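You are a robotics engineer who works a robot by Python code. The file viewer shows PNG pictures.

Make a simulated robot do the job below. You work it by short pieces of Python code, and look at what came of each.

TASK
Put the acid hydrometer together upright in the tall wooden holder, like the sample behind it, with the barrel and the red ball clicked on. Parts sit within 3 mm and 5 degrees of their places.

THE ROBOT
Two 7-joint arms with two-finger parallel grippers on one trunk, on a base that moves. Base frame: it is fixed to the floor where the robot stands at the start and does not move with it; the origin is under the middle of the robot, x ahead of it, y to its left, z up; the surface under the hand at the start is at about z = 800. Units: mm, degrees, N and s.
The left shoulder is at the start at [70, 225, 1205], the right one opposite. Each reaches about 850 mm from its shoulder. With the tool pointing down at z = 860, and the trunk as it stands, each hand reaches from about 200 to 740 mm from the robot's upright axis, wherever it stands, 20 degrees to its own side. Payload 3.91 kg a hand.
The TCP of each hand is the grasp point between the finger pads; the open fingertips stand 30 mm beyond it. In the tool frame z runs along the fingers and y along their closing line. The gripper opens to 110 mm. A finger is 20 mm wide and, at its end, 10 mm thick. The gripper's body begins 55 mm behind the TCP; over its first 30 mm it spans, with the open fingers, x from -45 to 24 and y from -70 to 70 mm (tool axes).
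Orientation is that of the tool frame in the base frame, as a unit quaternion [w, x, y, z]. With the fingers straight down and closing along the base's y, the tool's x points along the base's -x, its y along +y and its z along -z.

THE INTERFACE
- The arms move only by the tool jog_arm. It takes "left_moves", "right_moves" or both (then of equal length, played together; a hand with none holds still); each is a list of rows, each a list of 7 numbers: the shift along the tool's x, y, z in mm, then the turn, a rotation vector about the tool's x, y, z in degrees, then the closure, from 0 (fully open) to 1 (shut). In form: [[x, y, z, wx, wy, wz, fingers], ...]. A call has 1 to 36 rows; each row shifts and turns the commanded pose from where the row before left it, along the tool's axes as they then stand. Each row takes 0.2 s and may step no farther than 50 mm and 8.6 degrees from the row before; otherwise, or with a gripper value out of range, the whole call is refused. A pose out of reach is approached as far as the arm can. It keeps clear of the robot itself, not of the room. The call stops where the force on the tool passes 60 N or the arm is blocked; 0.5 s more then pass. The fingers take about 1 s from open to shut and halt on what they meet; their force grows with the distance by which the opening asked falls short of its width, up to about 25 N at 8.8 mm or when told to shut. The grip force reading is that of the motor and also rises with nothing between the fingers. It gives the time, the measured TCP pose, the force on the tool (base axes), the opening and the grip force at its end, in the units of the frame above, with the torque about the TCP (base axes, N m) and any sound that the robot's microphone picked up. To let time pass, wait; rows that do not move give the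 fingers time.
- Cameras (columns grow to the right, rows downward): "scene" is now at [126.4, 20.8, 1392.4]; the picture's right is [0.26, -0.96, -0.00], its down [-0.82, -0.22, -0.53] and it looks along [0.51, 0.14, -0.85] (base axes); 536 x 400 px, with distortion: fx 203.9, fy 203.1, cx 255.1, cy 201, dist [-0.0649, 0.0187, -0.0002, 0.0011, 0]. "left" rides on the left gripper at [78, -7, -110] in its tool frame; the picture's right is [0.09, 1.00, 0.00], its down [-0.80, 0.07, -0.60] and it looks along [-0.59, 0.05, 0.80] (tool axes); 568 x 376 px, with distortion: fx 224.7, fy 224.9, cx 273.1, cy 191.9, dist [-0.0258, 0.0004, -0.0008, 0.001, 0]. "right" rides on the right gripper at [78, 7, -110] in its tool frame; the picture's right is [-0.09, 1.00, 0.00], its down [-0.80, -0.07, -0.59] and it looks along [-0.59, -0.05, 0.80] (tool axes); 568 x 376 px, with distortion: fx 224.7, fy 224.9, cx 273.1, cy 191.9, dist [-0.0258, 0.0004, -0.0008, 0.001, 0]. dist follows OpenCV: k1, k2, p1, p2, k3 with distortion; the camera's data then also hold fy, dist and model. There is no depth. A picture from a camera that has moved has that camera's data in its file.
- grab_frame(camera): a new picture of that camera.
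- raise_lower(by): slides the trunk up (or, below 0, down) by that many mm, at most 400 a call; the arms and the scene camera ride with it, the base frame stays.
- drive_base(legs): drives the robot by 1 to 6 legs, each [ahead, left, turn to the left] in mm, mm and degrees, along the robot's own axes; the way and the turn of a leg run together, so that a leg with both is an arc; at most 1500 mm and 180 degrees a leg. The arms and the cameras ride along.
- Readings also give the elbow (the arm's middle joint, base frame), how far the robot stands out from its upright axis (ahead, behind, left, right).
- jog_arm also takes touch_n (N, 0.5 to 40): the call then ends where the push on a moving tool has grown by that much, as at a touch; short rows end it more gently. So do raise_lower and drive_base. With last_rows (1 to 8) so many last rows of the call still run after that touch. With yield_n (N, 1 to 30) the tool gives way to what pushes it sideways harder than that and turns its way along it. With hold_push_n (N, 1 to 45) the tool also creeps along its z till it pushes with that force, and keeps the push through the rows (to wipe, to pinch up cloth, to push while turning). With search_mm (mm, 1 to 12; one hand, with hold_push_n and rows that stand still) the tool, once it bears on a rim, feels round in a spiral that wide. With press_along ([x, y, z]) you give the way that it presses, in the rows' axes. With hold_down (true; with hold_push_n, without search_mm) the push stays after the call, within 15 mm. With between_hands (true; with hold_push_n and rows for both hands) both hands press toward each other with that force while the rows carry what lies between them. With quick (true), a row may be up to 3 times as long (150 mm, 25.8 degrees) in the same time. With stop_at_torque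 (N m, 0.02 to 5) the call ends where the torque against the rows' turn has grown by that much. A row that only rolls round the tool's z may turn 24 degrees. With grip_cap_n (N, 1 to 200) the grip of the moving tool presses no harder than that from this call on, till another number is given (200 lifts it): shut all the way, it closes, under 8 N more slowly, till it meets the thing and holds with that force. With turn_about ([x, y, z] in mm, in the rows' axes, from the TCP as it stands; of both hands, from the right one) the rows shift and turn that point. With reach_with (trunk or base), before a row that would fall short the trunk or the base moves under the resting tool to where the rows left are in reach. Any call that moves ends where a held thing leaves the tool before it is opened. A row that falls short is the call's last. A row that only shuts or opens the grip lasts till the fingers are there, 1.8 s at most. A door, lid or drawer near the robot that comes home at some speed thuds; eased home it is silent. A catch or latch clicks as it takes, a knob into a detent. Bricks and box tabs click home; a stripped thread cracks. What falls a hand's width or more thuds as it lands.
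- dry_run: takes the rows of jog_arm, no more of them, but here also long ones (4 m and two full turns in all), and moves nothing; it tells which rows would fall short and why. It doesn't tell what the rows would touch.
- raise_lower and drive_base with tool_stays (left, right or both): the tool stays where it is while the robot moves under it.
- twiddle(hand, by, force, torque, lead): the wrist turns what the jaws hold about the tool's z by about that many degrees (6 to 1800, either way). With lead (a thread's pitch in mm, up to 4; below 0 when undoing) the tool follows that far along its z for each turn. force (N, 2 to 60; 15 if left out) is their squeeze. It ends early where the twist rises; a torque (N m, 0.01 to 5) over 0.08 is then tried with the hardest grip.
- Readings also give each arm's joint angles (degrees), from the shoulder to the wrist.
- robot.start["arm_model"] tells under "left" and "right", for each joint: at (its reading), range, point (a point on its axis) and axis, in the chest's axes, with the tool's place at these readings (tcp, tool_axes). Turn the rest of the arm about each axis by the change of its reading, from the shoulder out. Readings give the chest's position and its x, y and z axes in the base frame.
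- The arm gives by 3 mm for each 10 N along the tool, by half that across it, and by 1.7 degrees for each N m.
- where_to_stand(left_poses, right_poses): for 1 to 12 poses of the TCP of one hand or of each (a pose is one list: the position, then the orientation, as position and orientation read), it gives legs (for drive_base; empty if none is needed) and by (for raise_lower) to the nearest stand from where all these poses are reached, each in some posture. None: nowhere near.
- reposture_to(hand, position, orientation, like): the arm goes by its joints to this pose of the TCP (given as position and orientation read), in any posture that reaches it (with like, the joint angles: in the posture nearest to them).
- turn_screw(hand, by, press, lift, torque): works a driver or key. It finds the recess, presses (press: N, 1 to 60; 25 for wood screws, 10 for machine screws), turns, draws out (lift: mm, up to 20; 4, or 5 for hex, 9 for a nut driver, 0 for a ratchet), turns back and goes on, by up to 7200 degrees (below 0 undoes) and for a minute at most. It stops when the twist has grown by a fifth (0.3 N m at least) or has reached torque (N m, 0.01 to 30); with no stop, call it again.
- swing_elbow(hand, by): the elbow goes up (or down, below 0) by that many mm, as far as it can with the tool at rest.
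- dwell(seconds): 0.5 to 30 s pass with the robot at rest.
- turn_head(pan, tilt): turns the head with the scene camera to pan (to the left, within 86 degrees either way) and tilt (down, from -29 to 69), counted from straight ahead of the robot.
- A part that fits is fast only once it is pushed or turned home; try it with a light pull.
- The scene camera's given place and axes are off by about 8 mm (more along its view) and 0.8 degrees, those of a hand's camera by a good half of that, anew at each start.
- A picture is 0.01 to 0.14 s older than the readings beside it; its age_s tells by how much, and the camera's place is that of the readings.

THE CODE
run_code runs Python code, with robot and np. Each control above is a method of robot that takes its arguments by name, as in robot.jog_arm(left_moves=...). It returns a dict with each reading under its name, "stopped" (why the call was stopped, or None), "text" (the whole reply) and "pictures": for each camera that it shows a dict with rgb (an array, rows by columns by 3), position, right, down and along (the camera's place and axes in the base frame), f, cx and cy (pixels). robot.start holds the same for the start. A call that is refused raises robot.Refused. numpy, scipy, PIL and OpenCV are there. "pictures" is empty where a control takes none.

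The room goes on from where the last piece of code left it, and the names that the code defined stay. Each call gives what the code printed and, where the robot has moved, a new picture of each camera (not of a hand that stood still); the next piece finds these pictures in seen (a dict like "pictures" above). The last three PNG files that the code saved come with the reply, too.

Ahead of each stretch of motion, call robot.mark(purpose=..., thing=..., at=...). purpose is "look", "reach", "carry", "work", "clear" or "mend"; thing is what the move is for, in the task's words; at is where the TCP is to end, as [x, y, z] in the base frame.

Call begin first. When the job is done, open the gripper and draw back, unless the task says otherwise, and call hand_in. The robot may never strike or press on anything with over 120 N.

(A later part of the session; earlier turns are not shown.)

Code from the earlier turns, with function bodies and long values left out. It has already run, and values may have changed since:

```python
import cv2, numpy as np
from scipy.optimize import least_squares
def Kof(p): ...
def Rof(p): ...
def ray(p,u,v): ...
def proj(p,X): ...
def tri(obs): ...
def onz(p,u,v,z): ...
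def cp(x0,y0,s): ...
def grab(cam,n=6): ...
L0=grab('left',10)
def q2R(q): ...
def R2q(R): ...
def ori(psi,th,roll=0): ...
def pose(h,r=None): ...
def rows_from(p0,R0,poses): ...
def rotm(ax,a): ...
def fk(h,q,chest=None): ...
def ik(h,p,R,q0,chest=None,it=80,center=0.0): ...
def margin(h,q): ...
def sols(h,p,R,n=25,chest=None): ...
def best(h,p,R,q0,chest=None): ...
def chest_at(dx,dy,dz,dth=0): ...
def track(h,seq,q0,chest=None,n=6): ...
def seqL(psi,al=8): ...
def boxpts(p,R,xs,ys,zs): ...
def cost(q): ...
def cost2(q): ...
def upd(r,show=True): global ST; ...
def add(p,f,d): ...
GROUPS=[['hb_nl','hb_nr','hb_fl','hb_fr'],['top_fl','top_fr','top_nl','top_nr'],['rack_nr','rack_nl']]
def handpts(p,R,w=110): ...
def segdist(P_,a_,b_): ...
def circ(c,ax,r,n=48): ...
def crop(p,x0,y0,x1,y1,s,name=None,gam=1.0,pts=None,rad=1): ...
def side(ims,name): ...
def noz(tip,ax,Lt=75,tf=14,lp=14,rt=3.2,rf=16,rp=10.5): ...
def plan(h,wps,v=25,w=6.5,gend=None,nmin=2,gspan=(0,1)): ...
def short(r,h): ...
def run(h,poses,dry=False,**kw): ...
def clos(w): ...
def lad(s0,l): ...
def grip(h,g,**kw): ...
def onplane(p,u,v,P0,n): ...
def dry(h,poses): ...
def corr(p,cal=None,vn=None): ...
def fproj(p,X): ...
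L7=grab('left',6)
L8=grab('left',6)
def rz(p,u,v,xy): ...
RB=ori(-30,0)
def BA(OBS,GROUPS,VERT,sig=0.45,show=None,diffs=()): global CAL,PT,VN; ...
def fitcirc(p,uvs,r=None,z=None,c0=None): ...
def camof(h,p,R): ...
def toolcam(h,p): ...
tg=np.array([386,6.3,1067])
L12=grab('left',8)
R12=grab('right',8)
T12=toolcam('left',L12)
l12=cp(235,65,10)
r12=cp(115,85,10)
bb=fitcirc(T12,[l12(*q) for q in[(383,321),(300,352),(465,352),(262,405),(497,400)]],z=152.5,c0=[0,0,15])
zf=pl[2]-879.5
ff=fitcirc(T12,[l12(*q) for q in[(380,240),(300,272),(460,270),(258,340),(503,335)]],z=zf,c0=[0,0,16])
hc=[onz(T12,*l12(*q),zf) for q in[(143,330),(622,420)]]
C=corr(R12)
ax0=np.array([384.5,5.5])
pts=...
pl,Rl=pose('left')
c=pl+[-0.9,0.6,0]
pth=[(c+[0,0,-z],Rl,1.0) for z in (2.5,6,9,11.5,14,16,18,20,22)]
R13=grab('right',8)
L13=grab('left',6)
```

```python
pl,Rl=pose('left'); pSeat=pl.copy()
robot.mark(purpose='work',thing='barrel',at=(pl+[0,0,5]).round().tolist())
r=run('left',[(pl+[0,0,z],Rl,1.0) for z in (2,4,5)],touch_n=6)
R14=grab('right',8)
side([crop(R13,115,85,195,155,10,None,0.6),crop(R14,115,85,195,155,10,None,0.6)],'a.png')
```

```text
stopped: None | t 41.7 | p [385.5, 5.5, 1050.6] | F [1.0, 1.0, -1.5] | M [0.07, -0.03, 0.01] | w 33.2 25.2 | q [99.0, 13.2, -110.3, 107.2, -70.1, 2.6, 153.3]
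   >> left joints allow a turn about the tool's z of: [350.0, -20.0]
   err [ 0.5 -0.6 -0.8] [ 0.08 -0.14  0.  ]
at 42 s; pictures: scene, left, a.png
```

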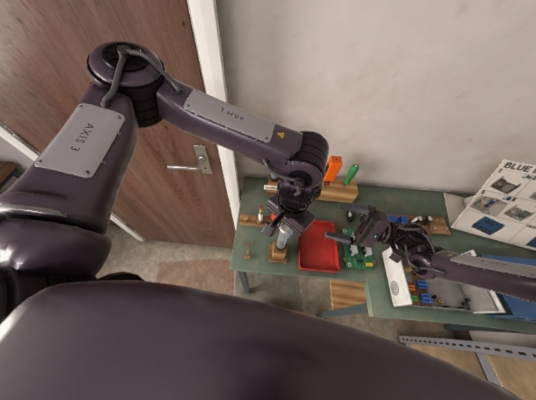

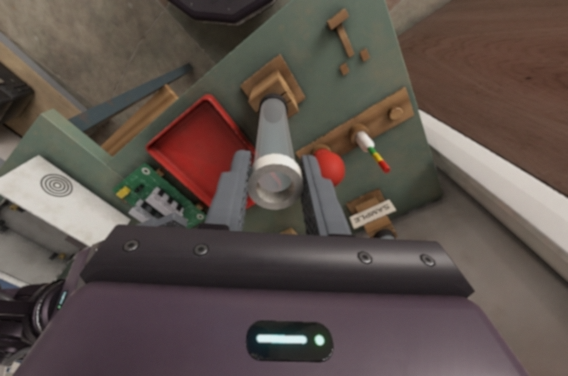

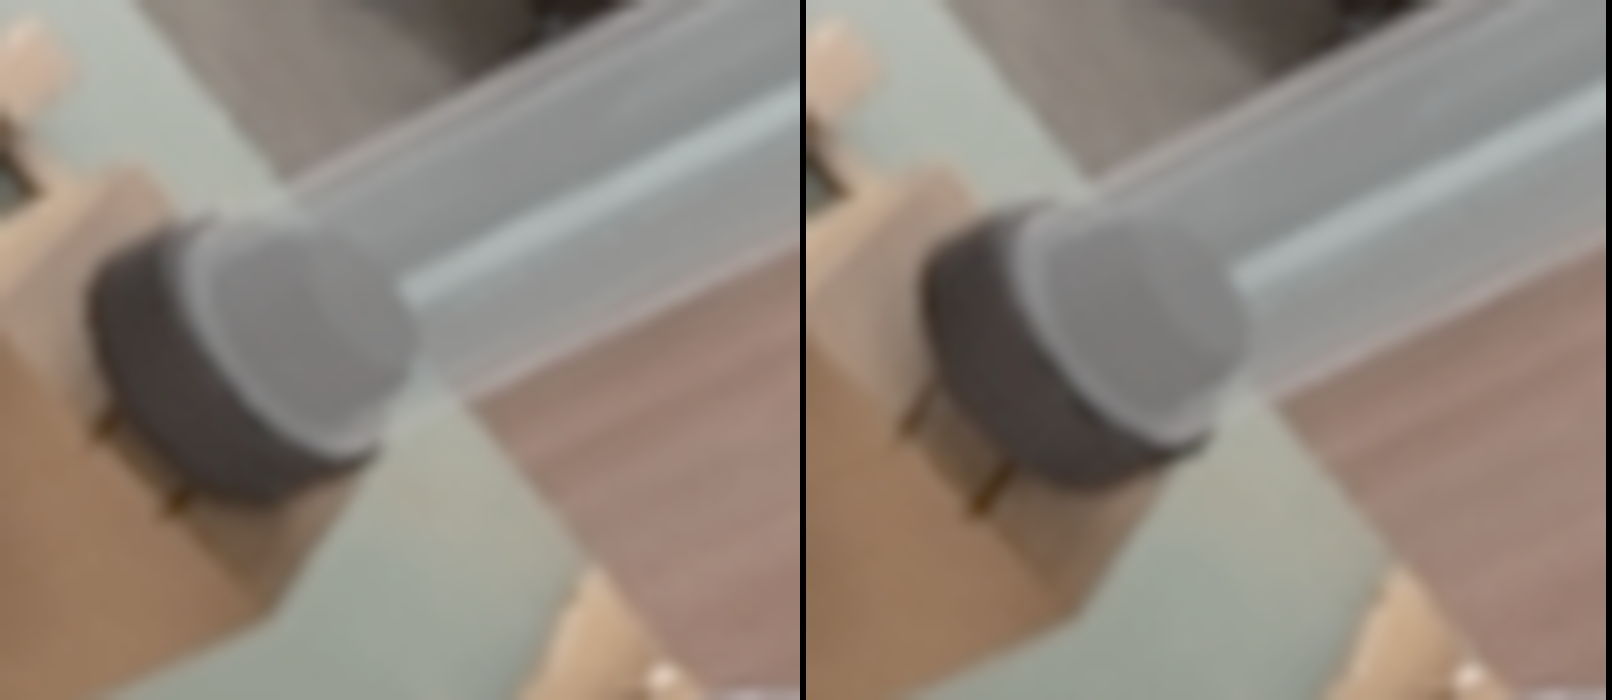

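```python
pl,Rl=pose('left')
robot.mark(purpose='carry',thing='barrel',at=pSeat.round().tolist())
r=run('left',[(pl+[0,0,-z],Rl,1.0) for z in (2,3.5,4.5,5.5)],touch_n=4)
pl,Rl=pose('left'); pSeat2=pl.copy()
robot.mark(purpose='clear',thing='barrel',at=(pl+[0,0,42]).round().tolist())
grip('left',clos(54))
L15=grab('left',6); R15=grab('right',6)
pl,Rl=pose('left')
FLO=np.array([501.3,104.3,925])
pth=plan('left',[(pl+[0,0,40],RB),([430,45,1088],RB),([488,93,1030],RB),(FLO+[0,0,52],RB)],v=24,gend=clos(34),gspan=(.4,.9))
md=min(segdist(handpts(p,R,54),[385,6,900],[385,6,1044])-17 for p,R,g in pth[3:]); print(md,dry('left',pth))
for p,R,g in pth: print(p.round(),round(segdist(handpts(p,R,54),[385,6,900],[385,6,1044])-17),end=' | ')
```

```text
stopped: stopped in row 4 (left hand): the force on the tool changed by as much as was asked; the commanded pose now lies on the row's line, as far along as the tool got | t 43.3 | p [385.7, 4.5, 1046.3] | F [0.0, 0.4, -0.9] | M [0.01, -0.03, 0.0] | w 33.2 25.1 | q [98.5, 13.2, -110.6, 107.1, -69.8, 2.1, 153.1]
   >> left joints allow a turn about the tool's z of: [340.0, -20.0] / stopped in row 4 (left hand): the force on the tool changed by as much as was asked; the commanded pose now lies on the row's line, as far along as the tool got
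   err [ 0.2 -1.   1.2] [-0.08  0.14 -0.  ]
stopped: None | t 44.3 | p [386.2, 4.9, 1046.3] | F [-0.7, 0.9, -0.4] | M [0.01, -0.04, -0.02] | w 54.4 0.0 | q [98.5, 13.2, -110.6, 106.9, -69.9, 2.2, 152.9]
   >> left joints allow a turn about the tool's z of: [340.0, -20.0]
-2.8891438243167276 every row is in reach
[ 386.    5. 1056.] 11 | [ 386.    5. 1078.] 11 | [ 388.    6. 1087.] 12 | [ 404.   22. 1088.] -3 | [ 426.   42. 1088.] 3 | [ 442.   55. 1085.] 20 | [ 458.   69. 1073.] 40 | [ 473.   81. 1056.] 59 | [ 485.   90. 1037.] 57 | [ 493.   97. 1018.] 56 | [498. 102. 996.] 58 | [501. 104. 982.] 61 | [501. 104. 977.] 61 |
at 44 s; pictures: scene, left
```

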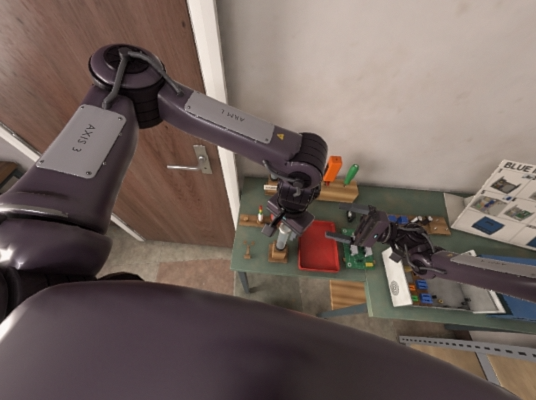

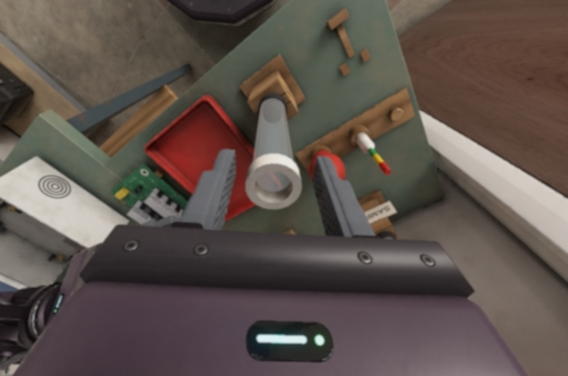

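```python
pth=plan('left',[(pl+[0,0,46],RB),([432,47,1094],RB),([488,93,1032],RB),(FLO+[0,0,52],RB)],v=24,gend=clos(34),gspan=(.4,.9))
robot.mark(purpose='reach',thing='float',at=(FLO+[0,0,19]).round().tolist())
r=run('left',pth)
L16=grab('left',8); R16=grab('right',8); T16=toolcam('left',L16)
pl,Rl=pose('left'); dz=pl[2]-925
pts=np.vstack([circ([0,0,dz],[0,0,1],3.3,12),circ([0,0,dz+100],[0,0,1],14.2)])
side([crop(T16,225,80,325,190,8,None,0.7,pts),crop(R16,110,20,290,160,5,None,0.7)],'a.png')
```

```text
stopped: None | t 47.9 | p [500.9, 103.9, 977.0] | F [0.4, 0.1, -0.1] | M [-0.01, 0.03, -0.03] | w 39.4 0.0 | q [96.2, 19.9, -124.0, 86.9, -58.2, 7.5, 127.2]
   >> left joints allow a turn about the tool's z of: [310.0, -50.0]
   err [-0.4 -0.4  0. ] [-0.16  0.28 -0.16]
at 48 s; pictures: scene, left, a.png
```

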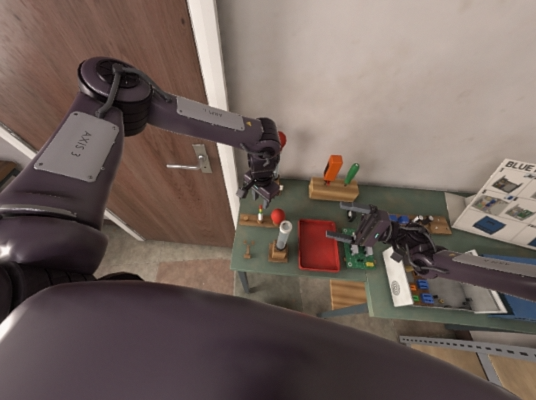

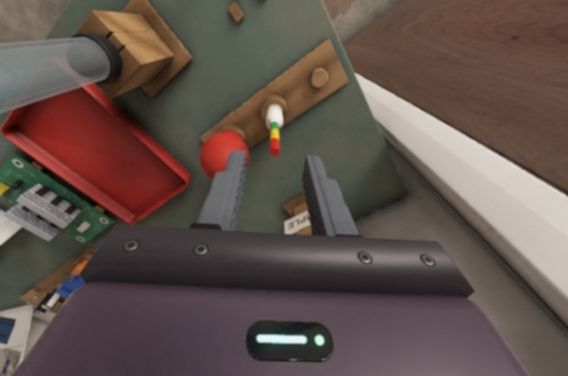

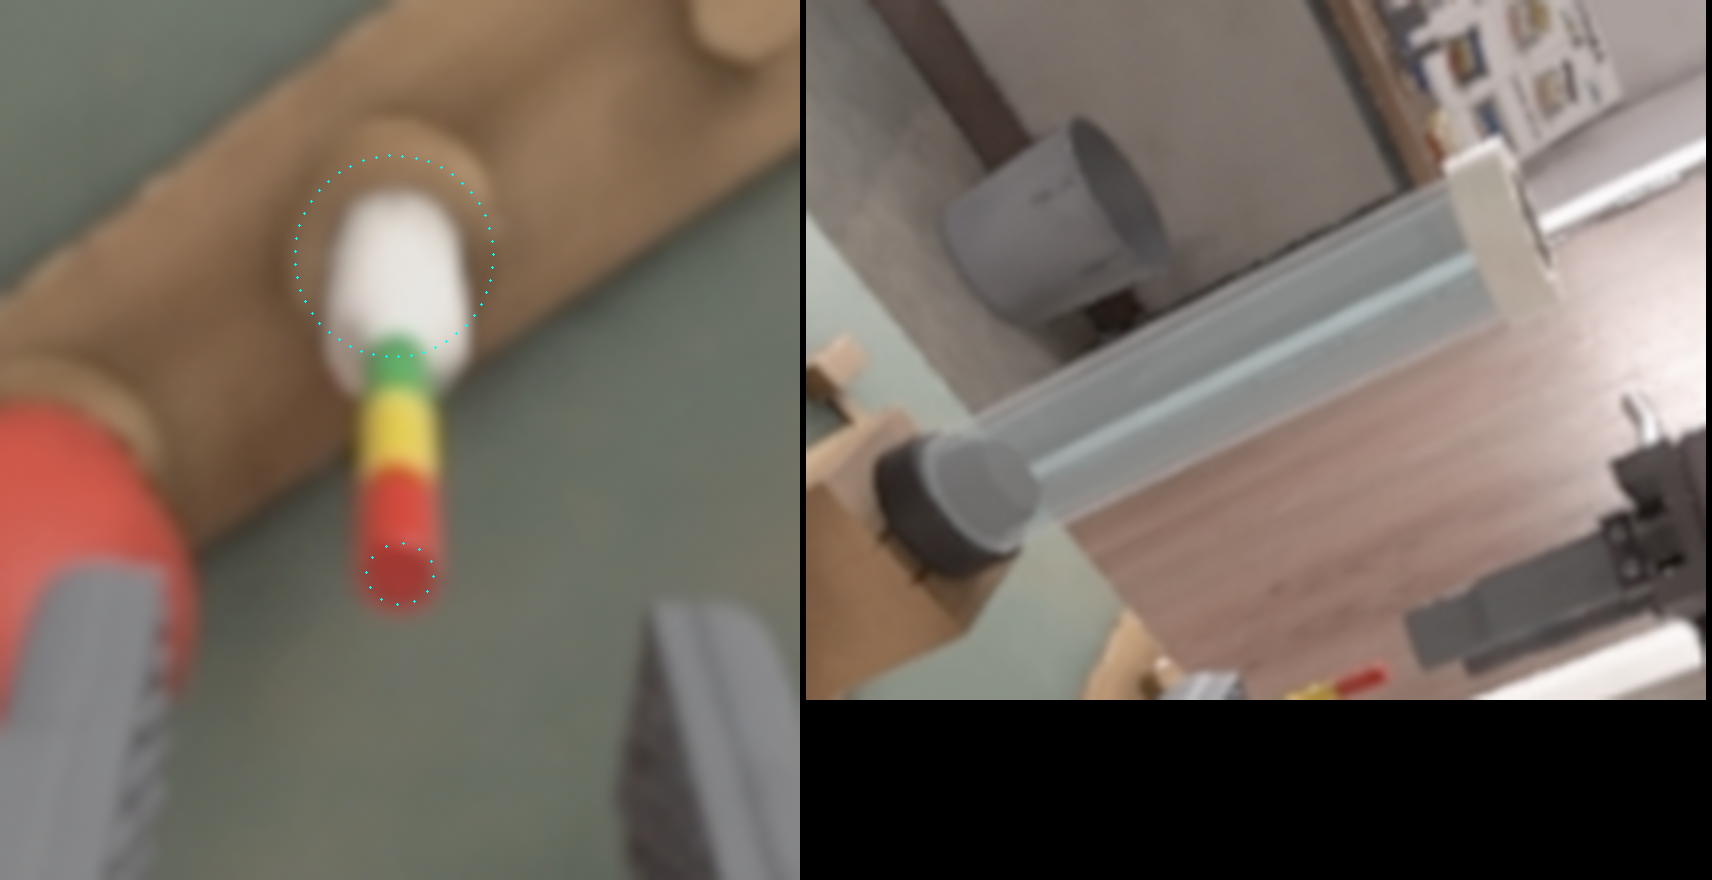

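```python
pl,Rl=pose('left')
tg=pl+Rl@[-0.5,0,0]+[0,0,-34]
r=run('left',plan('left',[(tg,RB)],v=14,gend=clos(24)))
grip('left',1.0,grip_cap_n=12)
L17=grab('left',8); T17=toolcam('left',L17); R17=grab('right',6)
pl,Rl=pose('left'); dz=pl[2]-925; print(dz)
pts=np.vstack([circ([0,0,dz],[0,0,1],3.3,12),circ([0,0,dz+100],[0,0,1],14.2)])
side([crop(T17,225,85,325,195,8,None,0.7,pts),crop(R17,190,120,270,175,8,None,0.7)],'a.png')
```

```text
stopped: None | t 49.3 | p [500.8, 102.7, 942.2] | F [0.5, 1.0, 0.5] | M [0.05, -0.01, -0.02] | w 23.6 0.1 | q [91.7, 18.1, -124.9, 82.9, -55.9, 5.2, 126.2]
   >> left joints allow a turn about the tool's z of: [310.0, -60.0]
   err [-0.53 -0.95 -0.8 ] [ 0.19 -0.17  0.2 ]
stopped: None | t 51.1 | p [500.5, 102.7, 942.7] | F [0.9, -0.8, 2.3] | M [-0.07, 0.0, 0.0] | w 6.8 20.1 | q [91.7, 18.3, -124.8, 82.9, -55.9, 5.4, 126.1]
   >> left joints allow a turn about the tool's z of: [310.0, -60.0]
17.700000000000045
at 51 s; pictures: scene, left, a.png
```

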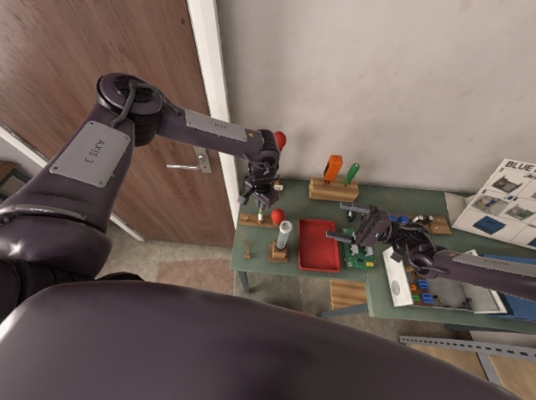

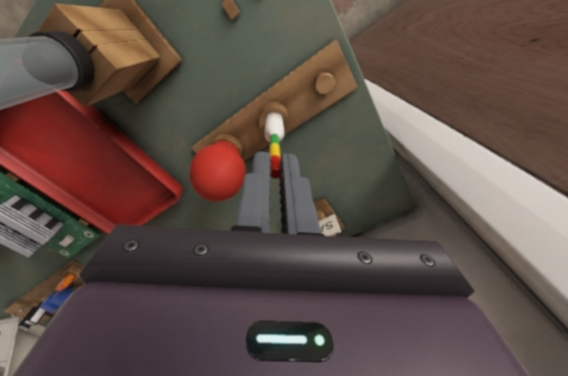

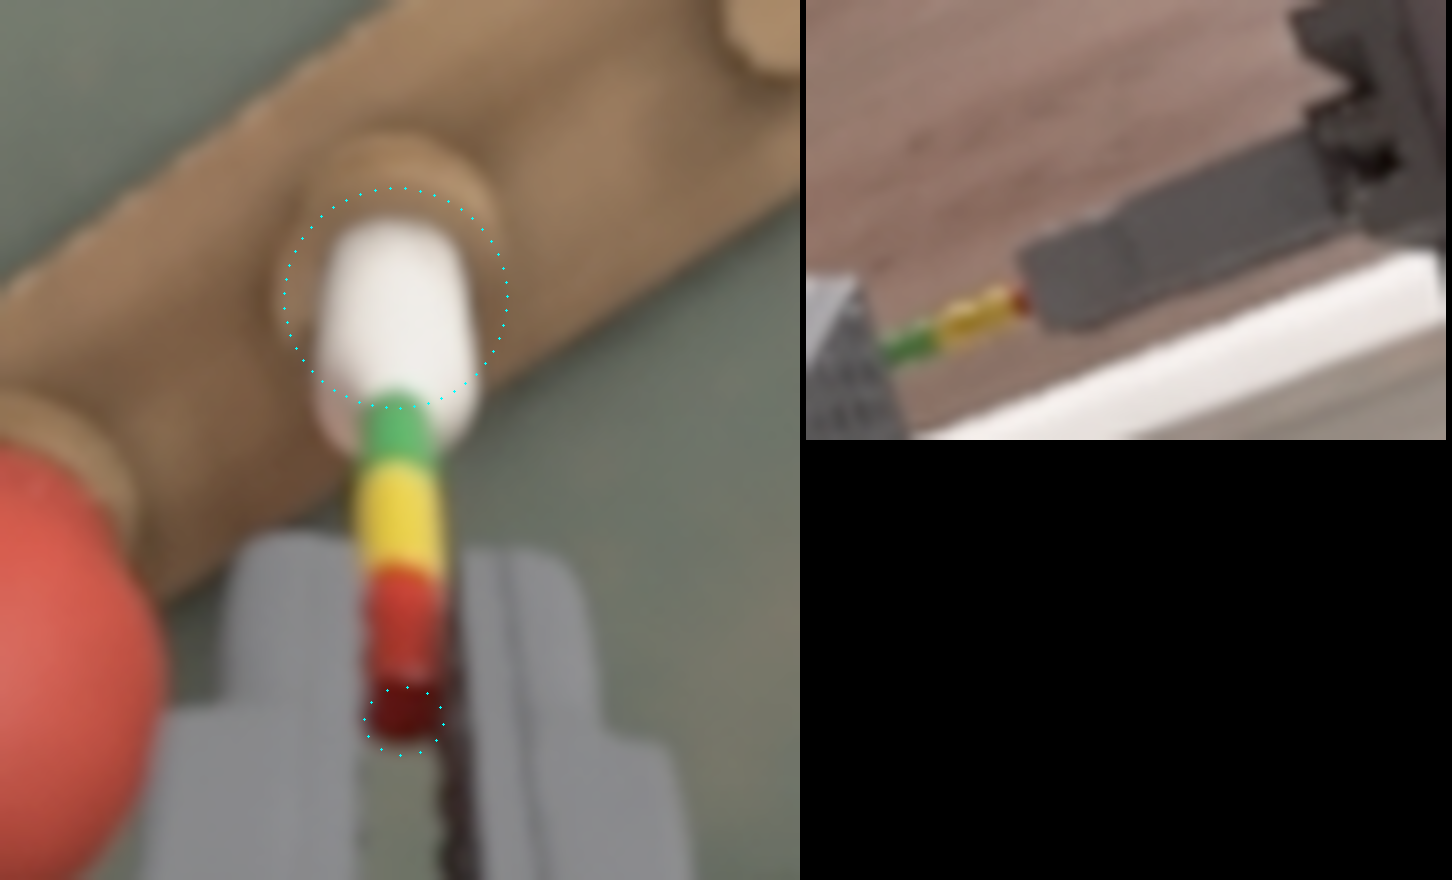

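```python
pl,Rl=pose('left')
tg=np.array([385.5,4.8,1192.])
pth=plan('left',[(pl+[0,0,45],RB),([478,84,1110],RB),([425,38,1200],RB),(tg,RB)],v=28)
for p,R,g in pth:
    B=np.array([p+R@[0,0,z] for z in np.linspace(0,137,16)]); print(p.round(),round(segdist(B,[385,5,900],[385,5,1044]),),round(segdist(handpts(p,R,7),[385,5,900],[385,5,1044])),end=' | ')
print(dry('left',pth))
robot.mark(purpose='carry',thing='float',at=[385,5,1077])
r=run('left',pth)
L18=grab('left',8); R18=grab('right',8); T18=toolcam('left',L18)
pl,Rl=pose('left'); dz=pl[2]-1044
side([crop(T18,240,80,310,190,8,None,0.7,circ([0,0,dz],[0,0,1],17.2)),crop(R18,225,10,325,100,9,None,0.7)],'a.png')
```

```text
[500. 103. 951.] 151 77 | [500. 103. 972.] 151 77 | [500. 103. 998.] 151 77 | [ 498.  101. 1024.] 148 82 | [ 493.   97. 1050.] 142 91 | [ 488.   92. 1076.] 135 106 | [ 481.   86. 1100.] 126 111 | [ 474.   80. 1124.] 116 110 | [ 464.   72. 1151.] 103 115 | [ 451.   61. 1177.] 87 124 | [ 437.   48. 1195.] 69 131 | [ 422.   35. 1200.] 51 129 | [ 403.   19. 1198.] 29 124 | [ 390.    8. 1194.] 14 120 | [ 386.    5. 1192.] 11 118 | every row is in reach
stopped: None | t 54.5 | p [386.6, 4.2, 1192.0] | F [0.2, 0.0, 0.0] | M [0.01, 0.0, 0.0] | w 6.8 19.9 | q [122.4, 15.2, -106.6, 112.4, -70.8, 25.6, 156.9]
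   >> left joints allow a turn about the tool's z of: [350.0, -20.0]
   err [ 1.1 -0.6  0. ] [ 0.08 -0.14 -0.27]
at 54 s; pictures: scene, left, a.png
```

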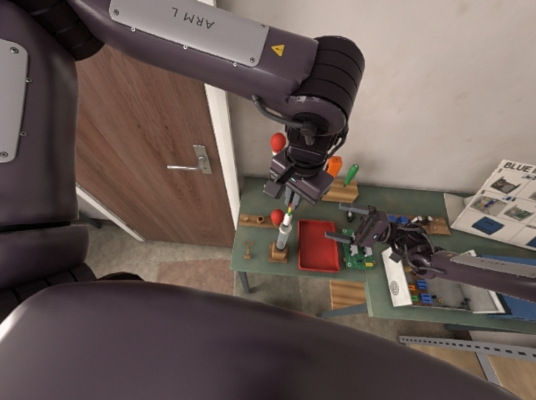

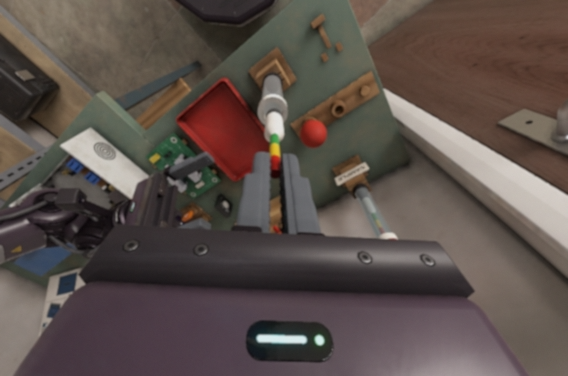

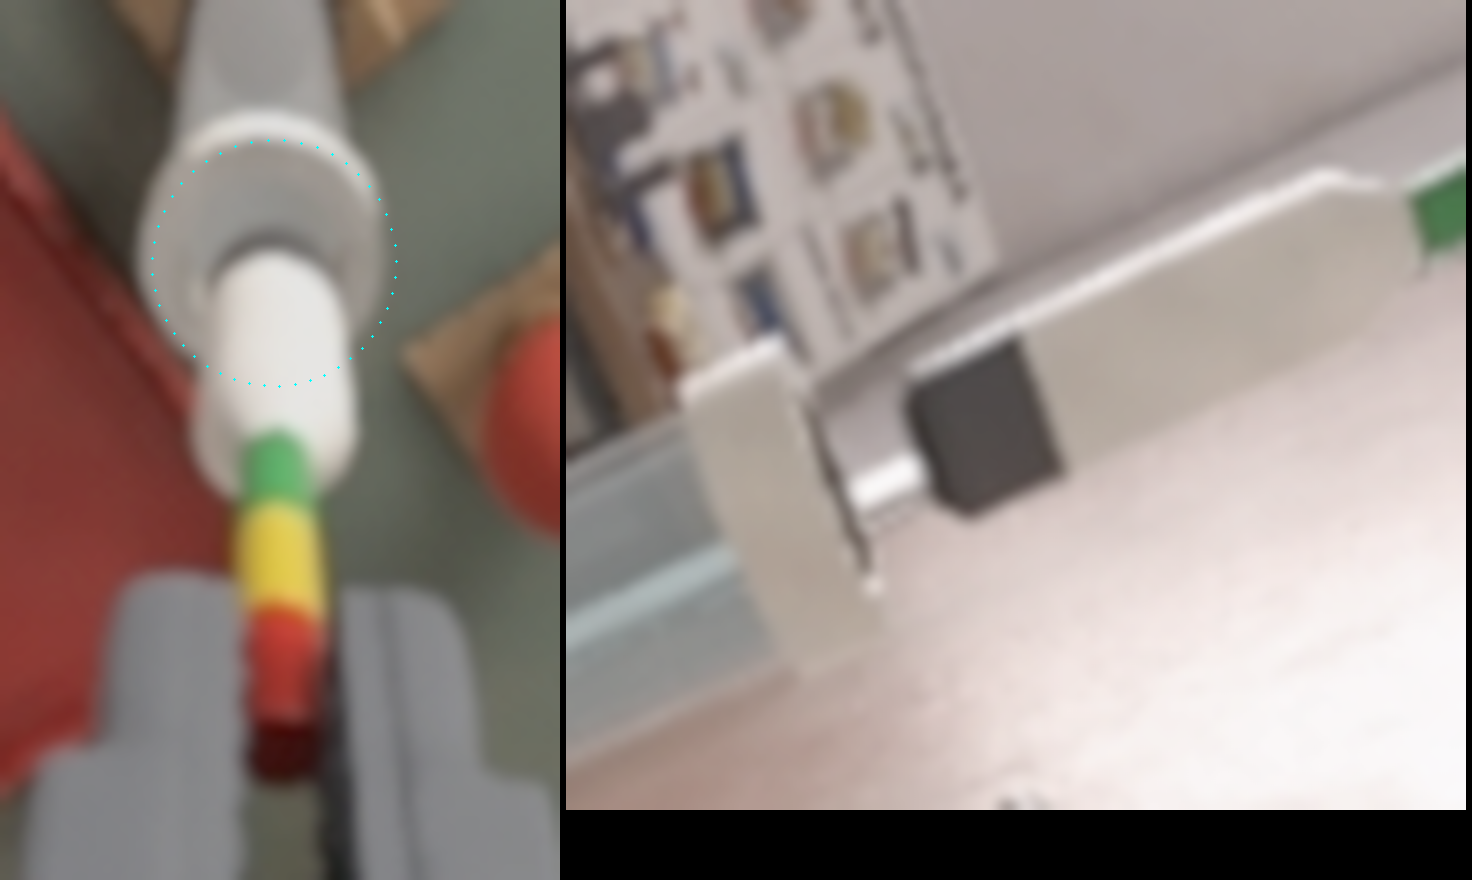

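```python
l18=cp(240,80,8); r18=cp(225,10,9); C=corr(R18)
A=[rz(C,*r18(u-566,v),ax0) for u,v in[(680,385),(778,335),(795,678),(890,640)]];print('ring',A)
B=[rz(C,*r18(u-566,v),ax0) for u,v in[(920,368),(1018,322),(1320,170),(970,519),(1066,473),(1365,325)]];print('float',B, rz(C,*r18(922-566,452),ax0))
rg_=fitcirc(T18,[l18(*q) for q in[(137,255),(384,255),(262,138),(165,345),(175,175),(350,175)]],z=dz,c0=[0,0,17]); print('ring',rg_)
fl_=[onz(T18,*l18(*q),118) for q in[(207,300),(343,300)]]; print('float',np.mean(fl_,0),fl_)
```

```text
ring [(17.5, 1032.1), (17.6, 1044.8), (-15.9, 1031.2), (-16.4, 1043.8)]
float [(8.4, 1058.5), (8.3, 1070.6), (9.0, 1106.8), (-8.0, 1057.9), (-7.9, 1070.2), (-6.9, 1107.1)] (0.6, 1055.3)
ring (array([-0.36, -1.81, 17.56]), np.float64(0.14973675508884554))
float [  5.22  -0.48 118.  ] [array([  4.55,  -9.02, 118.  ]), array([  5.9 ,   8.06, 118.  ])]
at 54 s; pictures: none, as the robot has not moved
```

```python
pl,Rl=pose('left')
c=pl+[-0.5,-1.45,0]
r=run('left',plan('left',[(c+[0,0,-7],Rl),(np.r_[c[:2],1078.0],Rl)],v=12),touch_n=3)
R19=grab('right',8); L19=grab('left',6); T19=toolcam('left',L19)
pl,Rl=pose('left')
side([crop(T19,225,95,325,205,7,None,0.7,circ([0,0,pl[2]-1044],[0,0,1],17.2)),crop(R19,110,20,290,160,5,None,0.7)],'a.png')
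```

```text
stopped: None | t 59.7 | p [384.4, 3.7, 1077.0] | F [0.4, -0.5, -0.5] | M [0.01, 0.01, 0.0] | w 6.8 20.6 | q [109.4, 11.2, -115.7, 110.0, -63.3, 10.4, 156.9]
   >> left joints allow a turn about the tool's z of: [250.0, -20.0]
   err [-1.7   0.95 -1.  ] [0.03 0.11 0.  ]
at 60 s; pictures: scene, left, a.png
```

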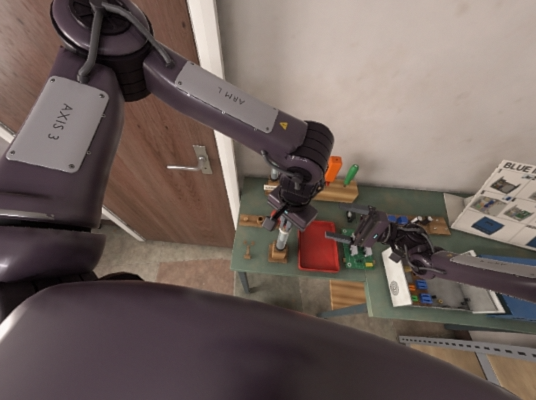

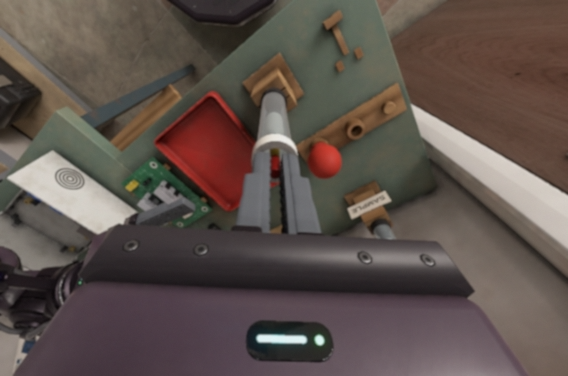

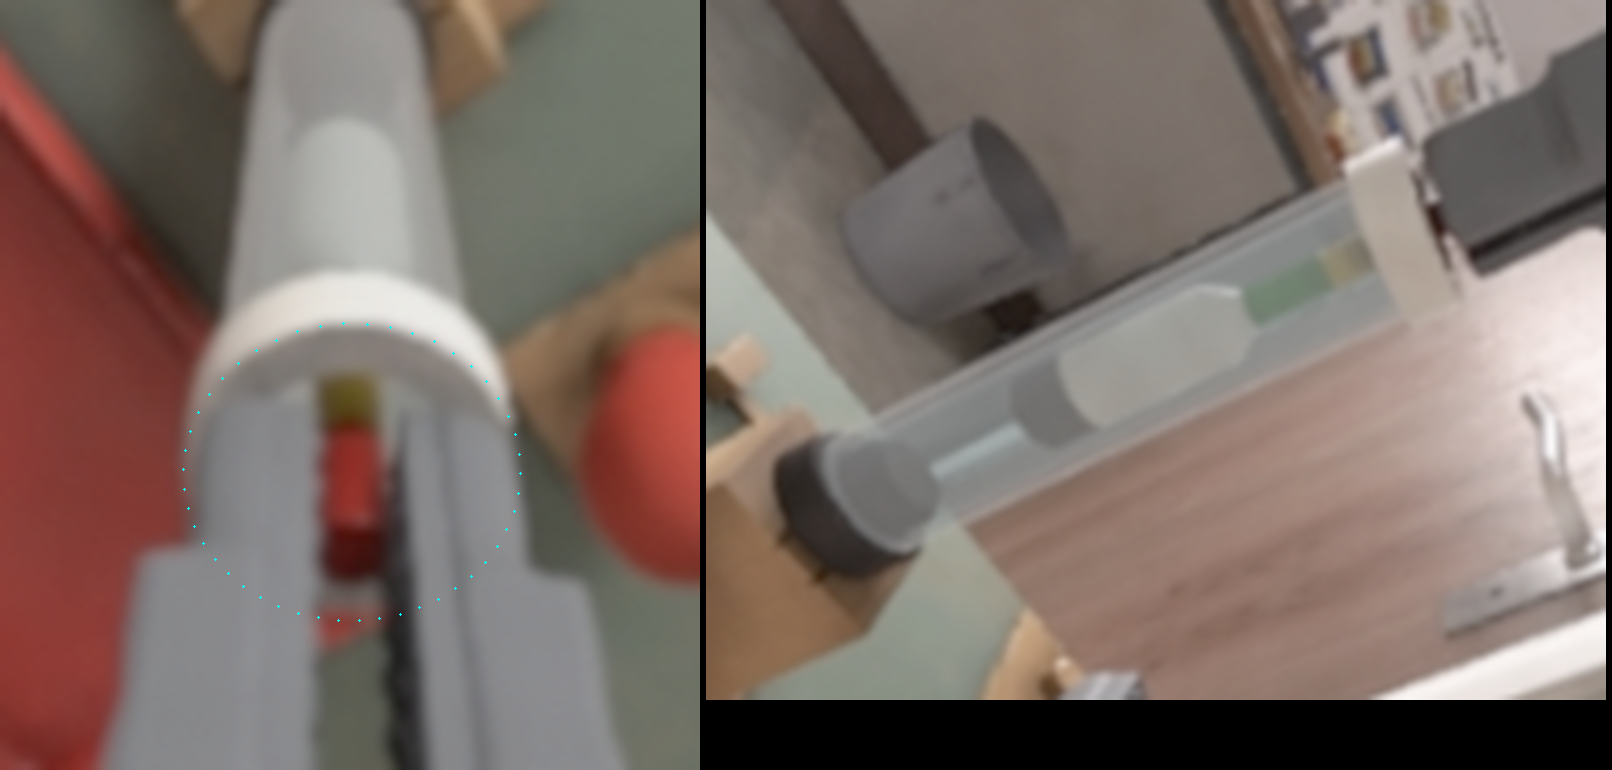

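```python
robot.mark(purpose='clear',thing='float',at=(pl+[0,0,18]).round().tolist())
grip('left',clos(24))
pl,Rl=pose('left')
BAL=np.array([510.3,37.8,859])
pth=plan('left',[(pl+[6,2,18],RB),([455,24,1090],RB),([504,36,1015],RB),(BAL+[0,0,78],RB)],v=26,gend=clos(78),gspan=(.3,.9))
for p,R,g in pth: print(p.round(),round(segdist(handpts(p,R,110*(1-g)),[385,5,900],[385,5,1044])),end=' | ')
print(dry('left',pth))
R20=grab('right',8); crop(R20,110,20,290,160,6,'a.png',0.7)
```

```text
stopped: None | t 60.4 | p [384.1, 3.8, 1077.9] | F [0.2, 0.6, -0.1] | M [0.01, -0.03, -0.01] | w 23.9 0.0 | q [109.4, 11.1, -115.7, 109.9, -63.4, 10.5, 156.9]
   >> left joints allow a turn about the tool's z of: [250.0, -20.0]
[ 386.    4. 1088.] 20 | [ 396.    8. 1096.] 22 | [ 422.   15. 1094.] 26 | [ 450.   23. 1091.] 46 | [ 468.   27. 1082.] 61 | [ 486.   32. 1061.] 76 | [ 499.   35. 1035.] 76 | [ 505.   36. 1009.] 69 | [508.  37. 985.] 69 | [510.  38. 959.] 64 | [510.  38. 943.] 63 | [510.  38. 937.] 63 | every row is in reach
at 60 s; pictures: scene, left, a.png
```

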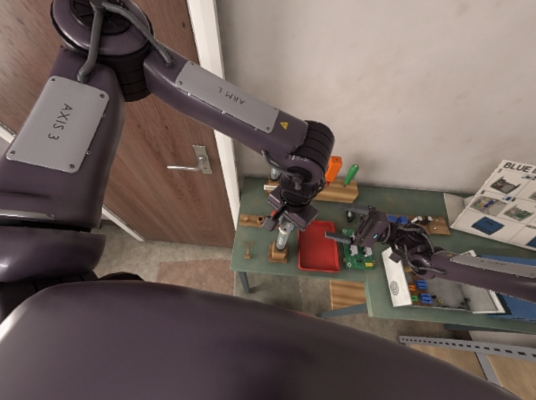

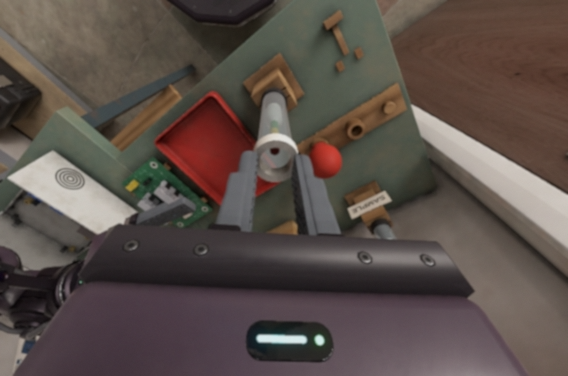

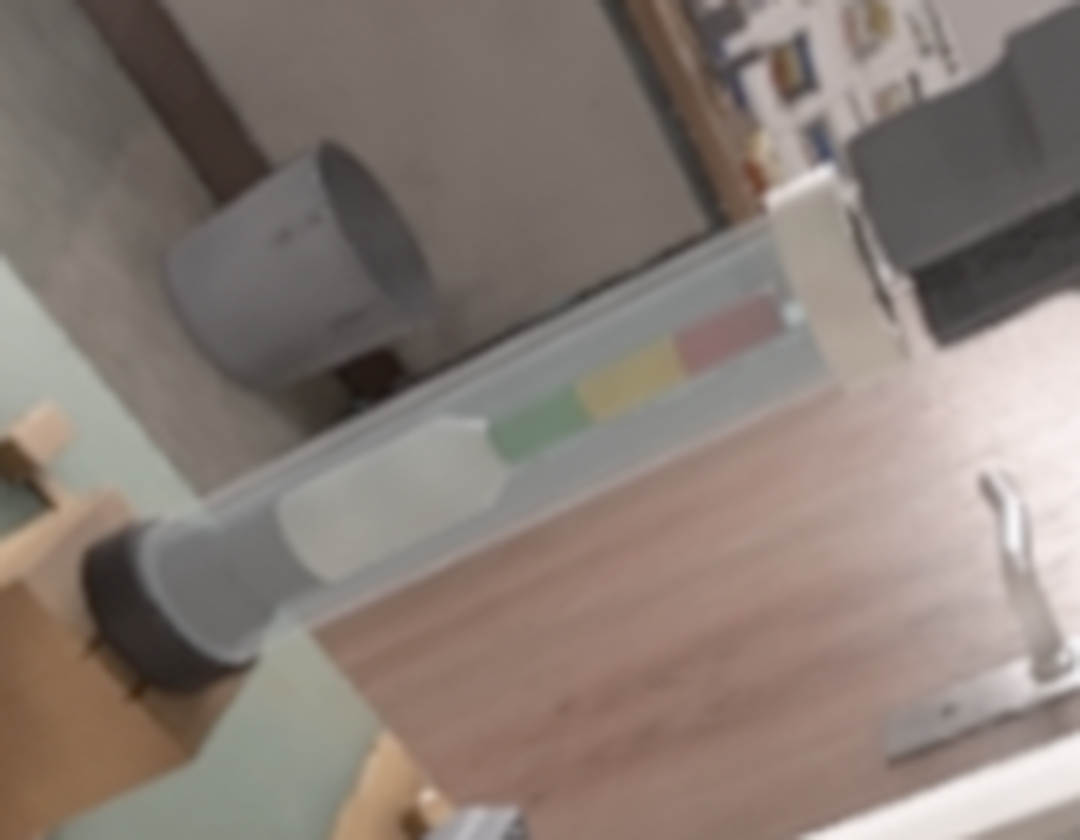

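```python
robot.mark(purpose='reach',thing='red ball',at=(BAL+[0,0,6]).round().tolist())
r=run('left',pth)
L21=grab('left',8); T21=toolcam('left',L21)
pl,Rl=pose('left'); dz=pl[2]-859
pts=np.vstack([circ([0,0,dz],[0,0,1],25.5),circ([0,0,dz+53],[0,0,1],17.5)])
crop(T21,215,80,335,200,8,'a.png',0.7,pts)
```

```text
stopped: None | t 63.3 | p [512.0, 39.5, 936.7] | F [0.6, -0.2, 0.2] | M [0.02, 0.02, 0.04] | w 78.3 0.1 | q [90.2, 5.3, -127.6, 72.8, -53.5, 10.4, 131.0]
   >> left joints allow a turn about the tool's z of: [310.0, -60.0]
   err [ 1.7  1.7 -0.3] [-0.22  0.06 -0.13]
at 63 s; pictures: scene, left, a.png
```

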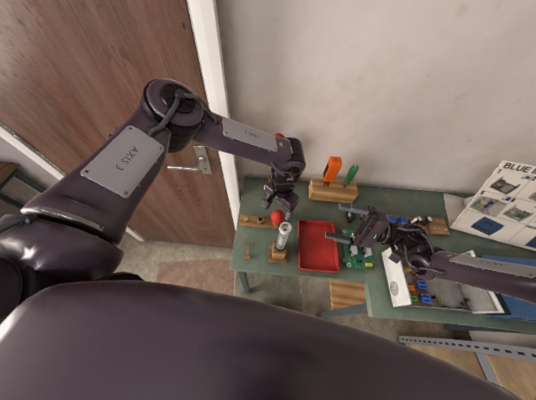

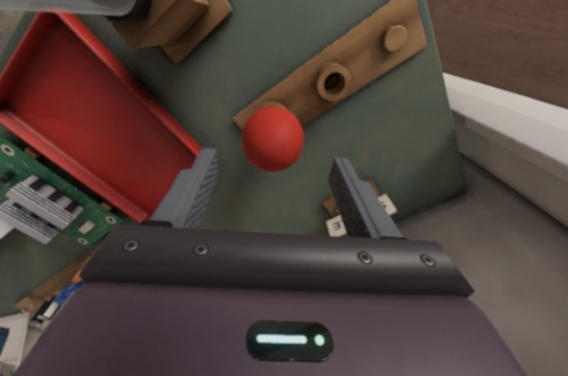

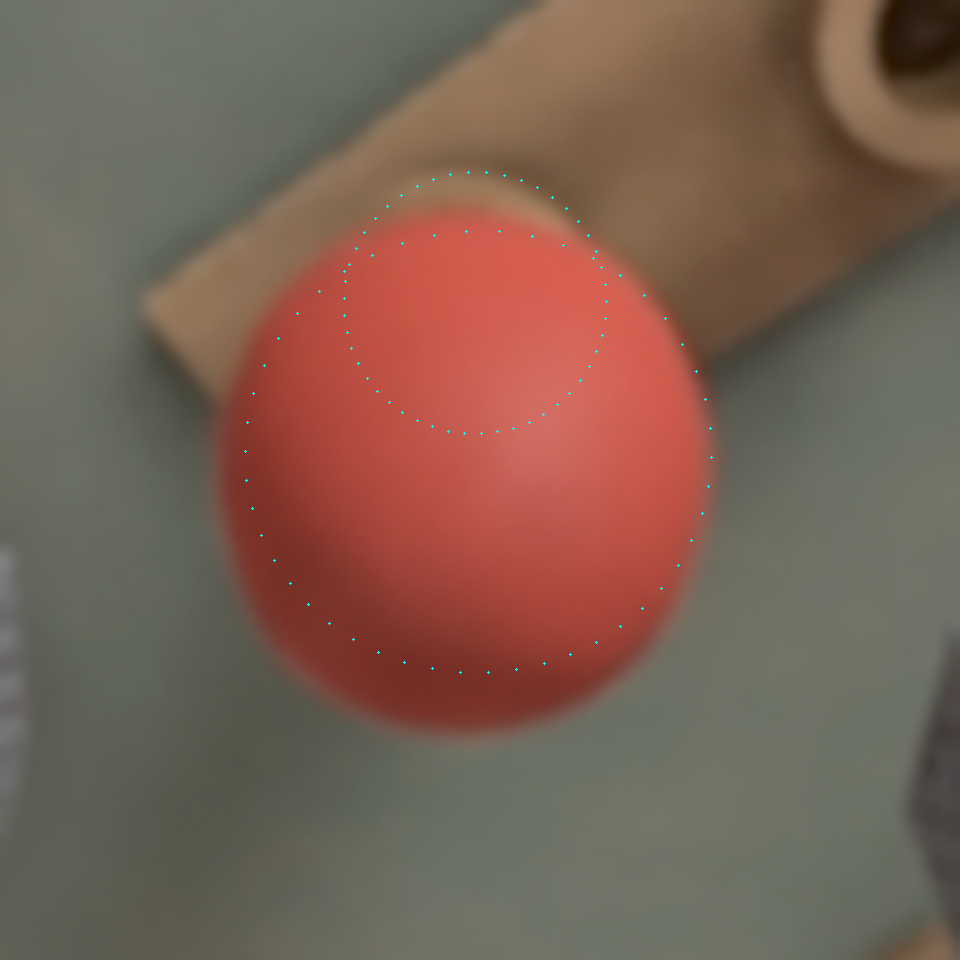

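```python
def redpts(p,box,excl=None):
    x0,y0,x1,y1=box; im=cv2.resize(p['rgb'][y0:y1,x0:x1].astype(np.float32),None,fx=4,fy=4,interpolation=cv2.INTER_CUBIC)
    s=(im[...,0]-im[...,1])/(im.sum(2)+10); m=(s>0.23).astype(np.uint8)
    cs,_=cv2.findContours(m,cv2.RETR_EXTERNAL,cv2.CHAIN_APPROX_NONE); c=max(cs,key=cv2.contourArea)[::12,0]
    P_=(c+.5)/4-.5+[x0,y0]
    return P_ if excl is None else P_[~excl(P_)]
def ellres(p,P_,c,a_,h_):
    o=p['position']; D=np.array([ray(p,u,v)[1] for u,v in P_]); S_=np.array([1/a_,1/a_,1/h_]); oo=(o-c)*S_; dd=D*S_; dd/=np.linalg.norm(dd,axis=1)[:,None]
    return (np.linalg.norm(np.cross(dd,oo),axis=1)-1)*a_
P8=redpts(L8,(335,70,400,145),lambda P_:P_[:,1]<82); P21=redpts(L21,(235,100,312,180),lambda P_:P_[:,1]<112); P7=redpts(L7,(345,5,420,100),lambda P_:P_[:,1]<22)
P0_=redpts(L0,(112,104,160,148),lambda P_:P_[:,0]>143)
f=lambda x: np.concatenate([ellres(corr(p),P_,x[:3],x[3],x[4]) for p,P_ in[(L8,P8),(L7,P7),(L0,P0_)]])
s=least_squares(f,[509,38,859,26,33],loss='soft_l1'); print(s.x,np.std(s.fun)); eA,eH,eZ=s.x[3],s.x[4],s.x[2]
s=least_squares(lambda x: ellres(T21,P21,np.r_[x[:2],pl[2]-eZ],x[2],eH*x[2]/eA),[0,0,26],loss='soft_l1'); print(s.x,np.std(s.fun))
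off=s.x[:2]
```

```text
[509.42  36.1  859.54  25.73  31.72] 0.5599209294595577
[ 0.27 -1.49 26.75] 0.3280817564338058
at 63 s; pictures: none, as the robot has not moved
```

```python
pl,Rl=pose('left')
c=pl+Rl@[off[0],off[1],0]
r=run('left',plan('left',[(np.r_[c[:2],915],RB),(np.r_[c[:2],866],RB)],v=20,gend=clos(70),gspan=(.5,1)))
L22=grab('left',6); T22=toolcam('left',L22); pl,Rl=pose('left')
P22=redpts(L22,(225,125,325,228),lambda P_:(P_[:,1]<142)|(P_[:,1]>224))
s=least_squares(lambda x: ellres(T22,P22,np.r_[x[:2],pl[2]-eZ],x[2],eH*x[2]/eA),[0,0,26],loss='soft_l1'); print(s.x,np.std(s.fun))
off=s.x[:2]
if np.abs(off).max()<2:
    grip('left',1.0,grip_cap_n=200)
L23=grab('left',6); crop(L23,200,100,350,240,6,'a.png',0.7)
```

```text
stopped: None | t 65.1 | p [510.8, 36.5, 866.7] | F [-1.1, 0.8, -0.4] | M [0.03, 0.02, -0.01] | w 70.6 0.0 | q [79.7, 1.5, -128.5, 60.9, -50.8, 7.4, 126.0]
   >> left joints allow a turn about the tool's z of: [310.0, -180.0]
   err [-0.22 -1.84  0.7 ] [ 0.32 -0.56 -0.02]
[ 0.07 -0.3  26.43] 0.29015416815641815
stopped: None | t 66.4 | p [510.7, 36.8, 867.0] | F [0.8, -1.1, 2.0] | M [0.01, 0.01, 0.0] | w 51.5 24.8 | q [79.7, 1.9, -128.3, 61.2, -50.5, 7.4, 125.8]
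   >> left joints allow a turn about the tool's z of: [310.0, -180.0]
at 66 s; pictures: scene, left, a.png
```

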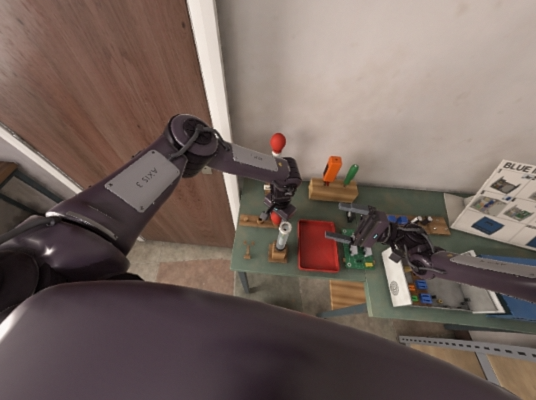

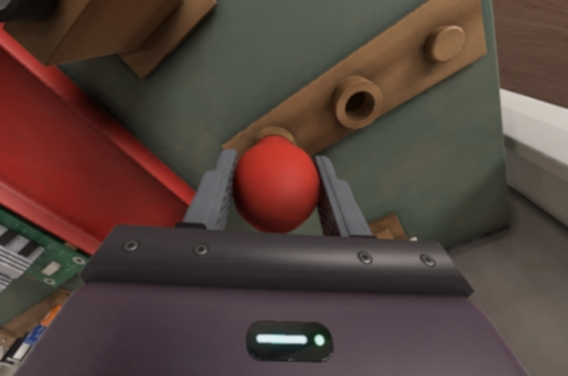

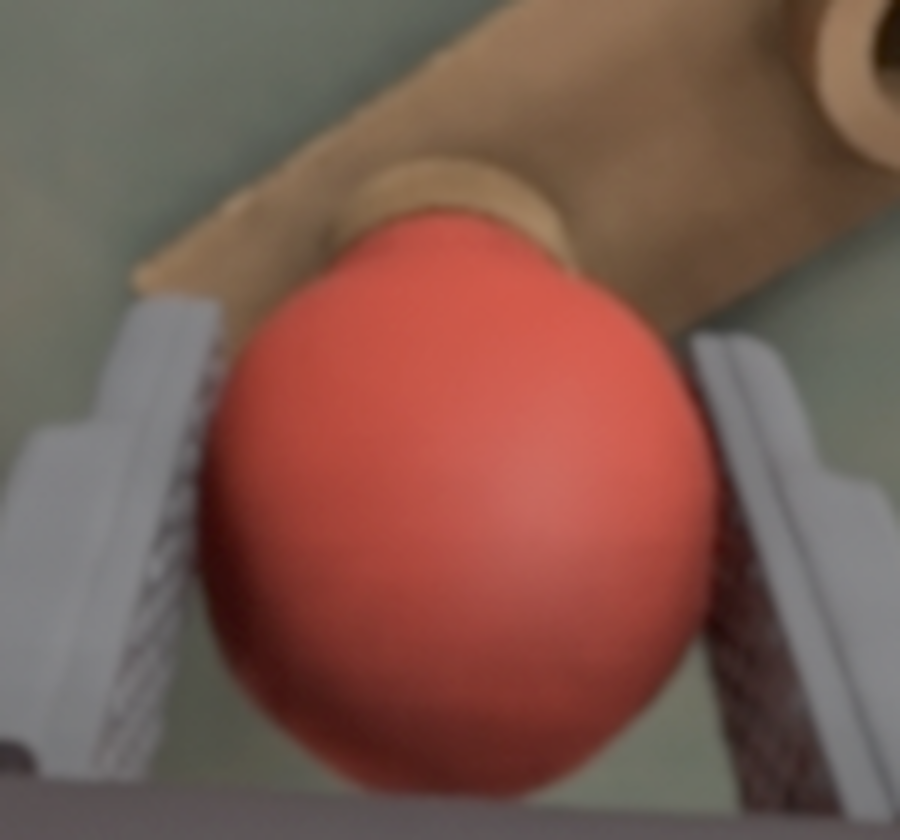

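```python
pl,Rl=pose('left')
tg=np.array([384.8,4.2,1112.])
pth=plan('left',[(pl+[0,0,45],RB),([495,33,1040],RB),([435,18,1124],RB),(tg,RB)],v=28)
for p,R,g in pth:
    B=np.array([p+R@[0,0,z] for z in np.linspace(0,61,8)]); print(p.round(),round(segdist(B,[385,5,900],[385,5,1044]),),round(segdist(handpts(p,R,52),[385,5,900],[385,5,1044])),end=' | ')
print(dry('left',pth))
robot.mark(purpose='carry',thing='red ball',at=[385,4,1090])
r=run('left',pth)
L24=grab('left',8); R24=grab('right',8); T24=toolcam('left',L24)
pl,Rl=pose('left'); dz=pl[2]-1044
side([crop(T24,235,85,315,185,8,None,0.7,np.vstack([circ([0,0,dz+13],[0,0,1],17.2),circ([0,0,46],[0,0,1],16.7)])),crop(R24,225,10,325,100,9,None,0.7)],'a.png')
```

```text
[511.  37. 875.] 132 62 | [511.  37. 898.] 130 62 | [510.  37. 926.] 129 62 | [509.  36. 954.] 128 62 | [506.  36. 983.] 124 67 | [ 501.   34. 1010.] 120 67 | [ 496.   33. 1036.] 114 75 | [ 487.   31. 1064.] 105 75 | [ 472.   27. 1093.] 90 63 | [ 453.   23. 1116.] 71 59 | [ 433.   17. 1124.] 53 56 | [ 408.   11. 1121.] 28 48 | [ 391.    6. 1115.] 11 47 | [ 385.    4. 1112.] 7 47 | every row is in reach
stopped: None | t 69.7 | p [384.7, 3.3, 1111.4] | F [-0.2, 0.3, -0.8] | M [0.01, 0.01, -0.02] | w 51.5 24.7 | q [107.1, 14.1, -106.6, 109.9, -73.1, 11.5, 155.1]
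   >> left joints allow a turn about the tool's z of: [340.0, -20.0]
   err [-0.1 -0.9 -0.6] [ 0.31  0.27 -0.02]
at 70 s; pictures: scene, left, a.png
```

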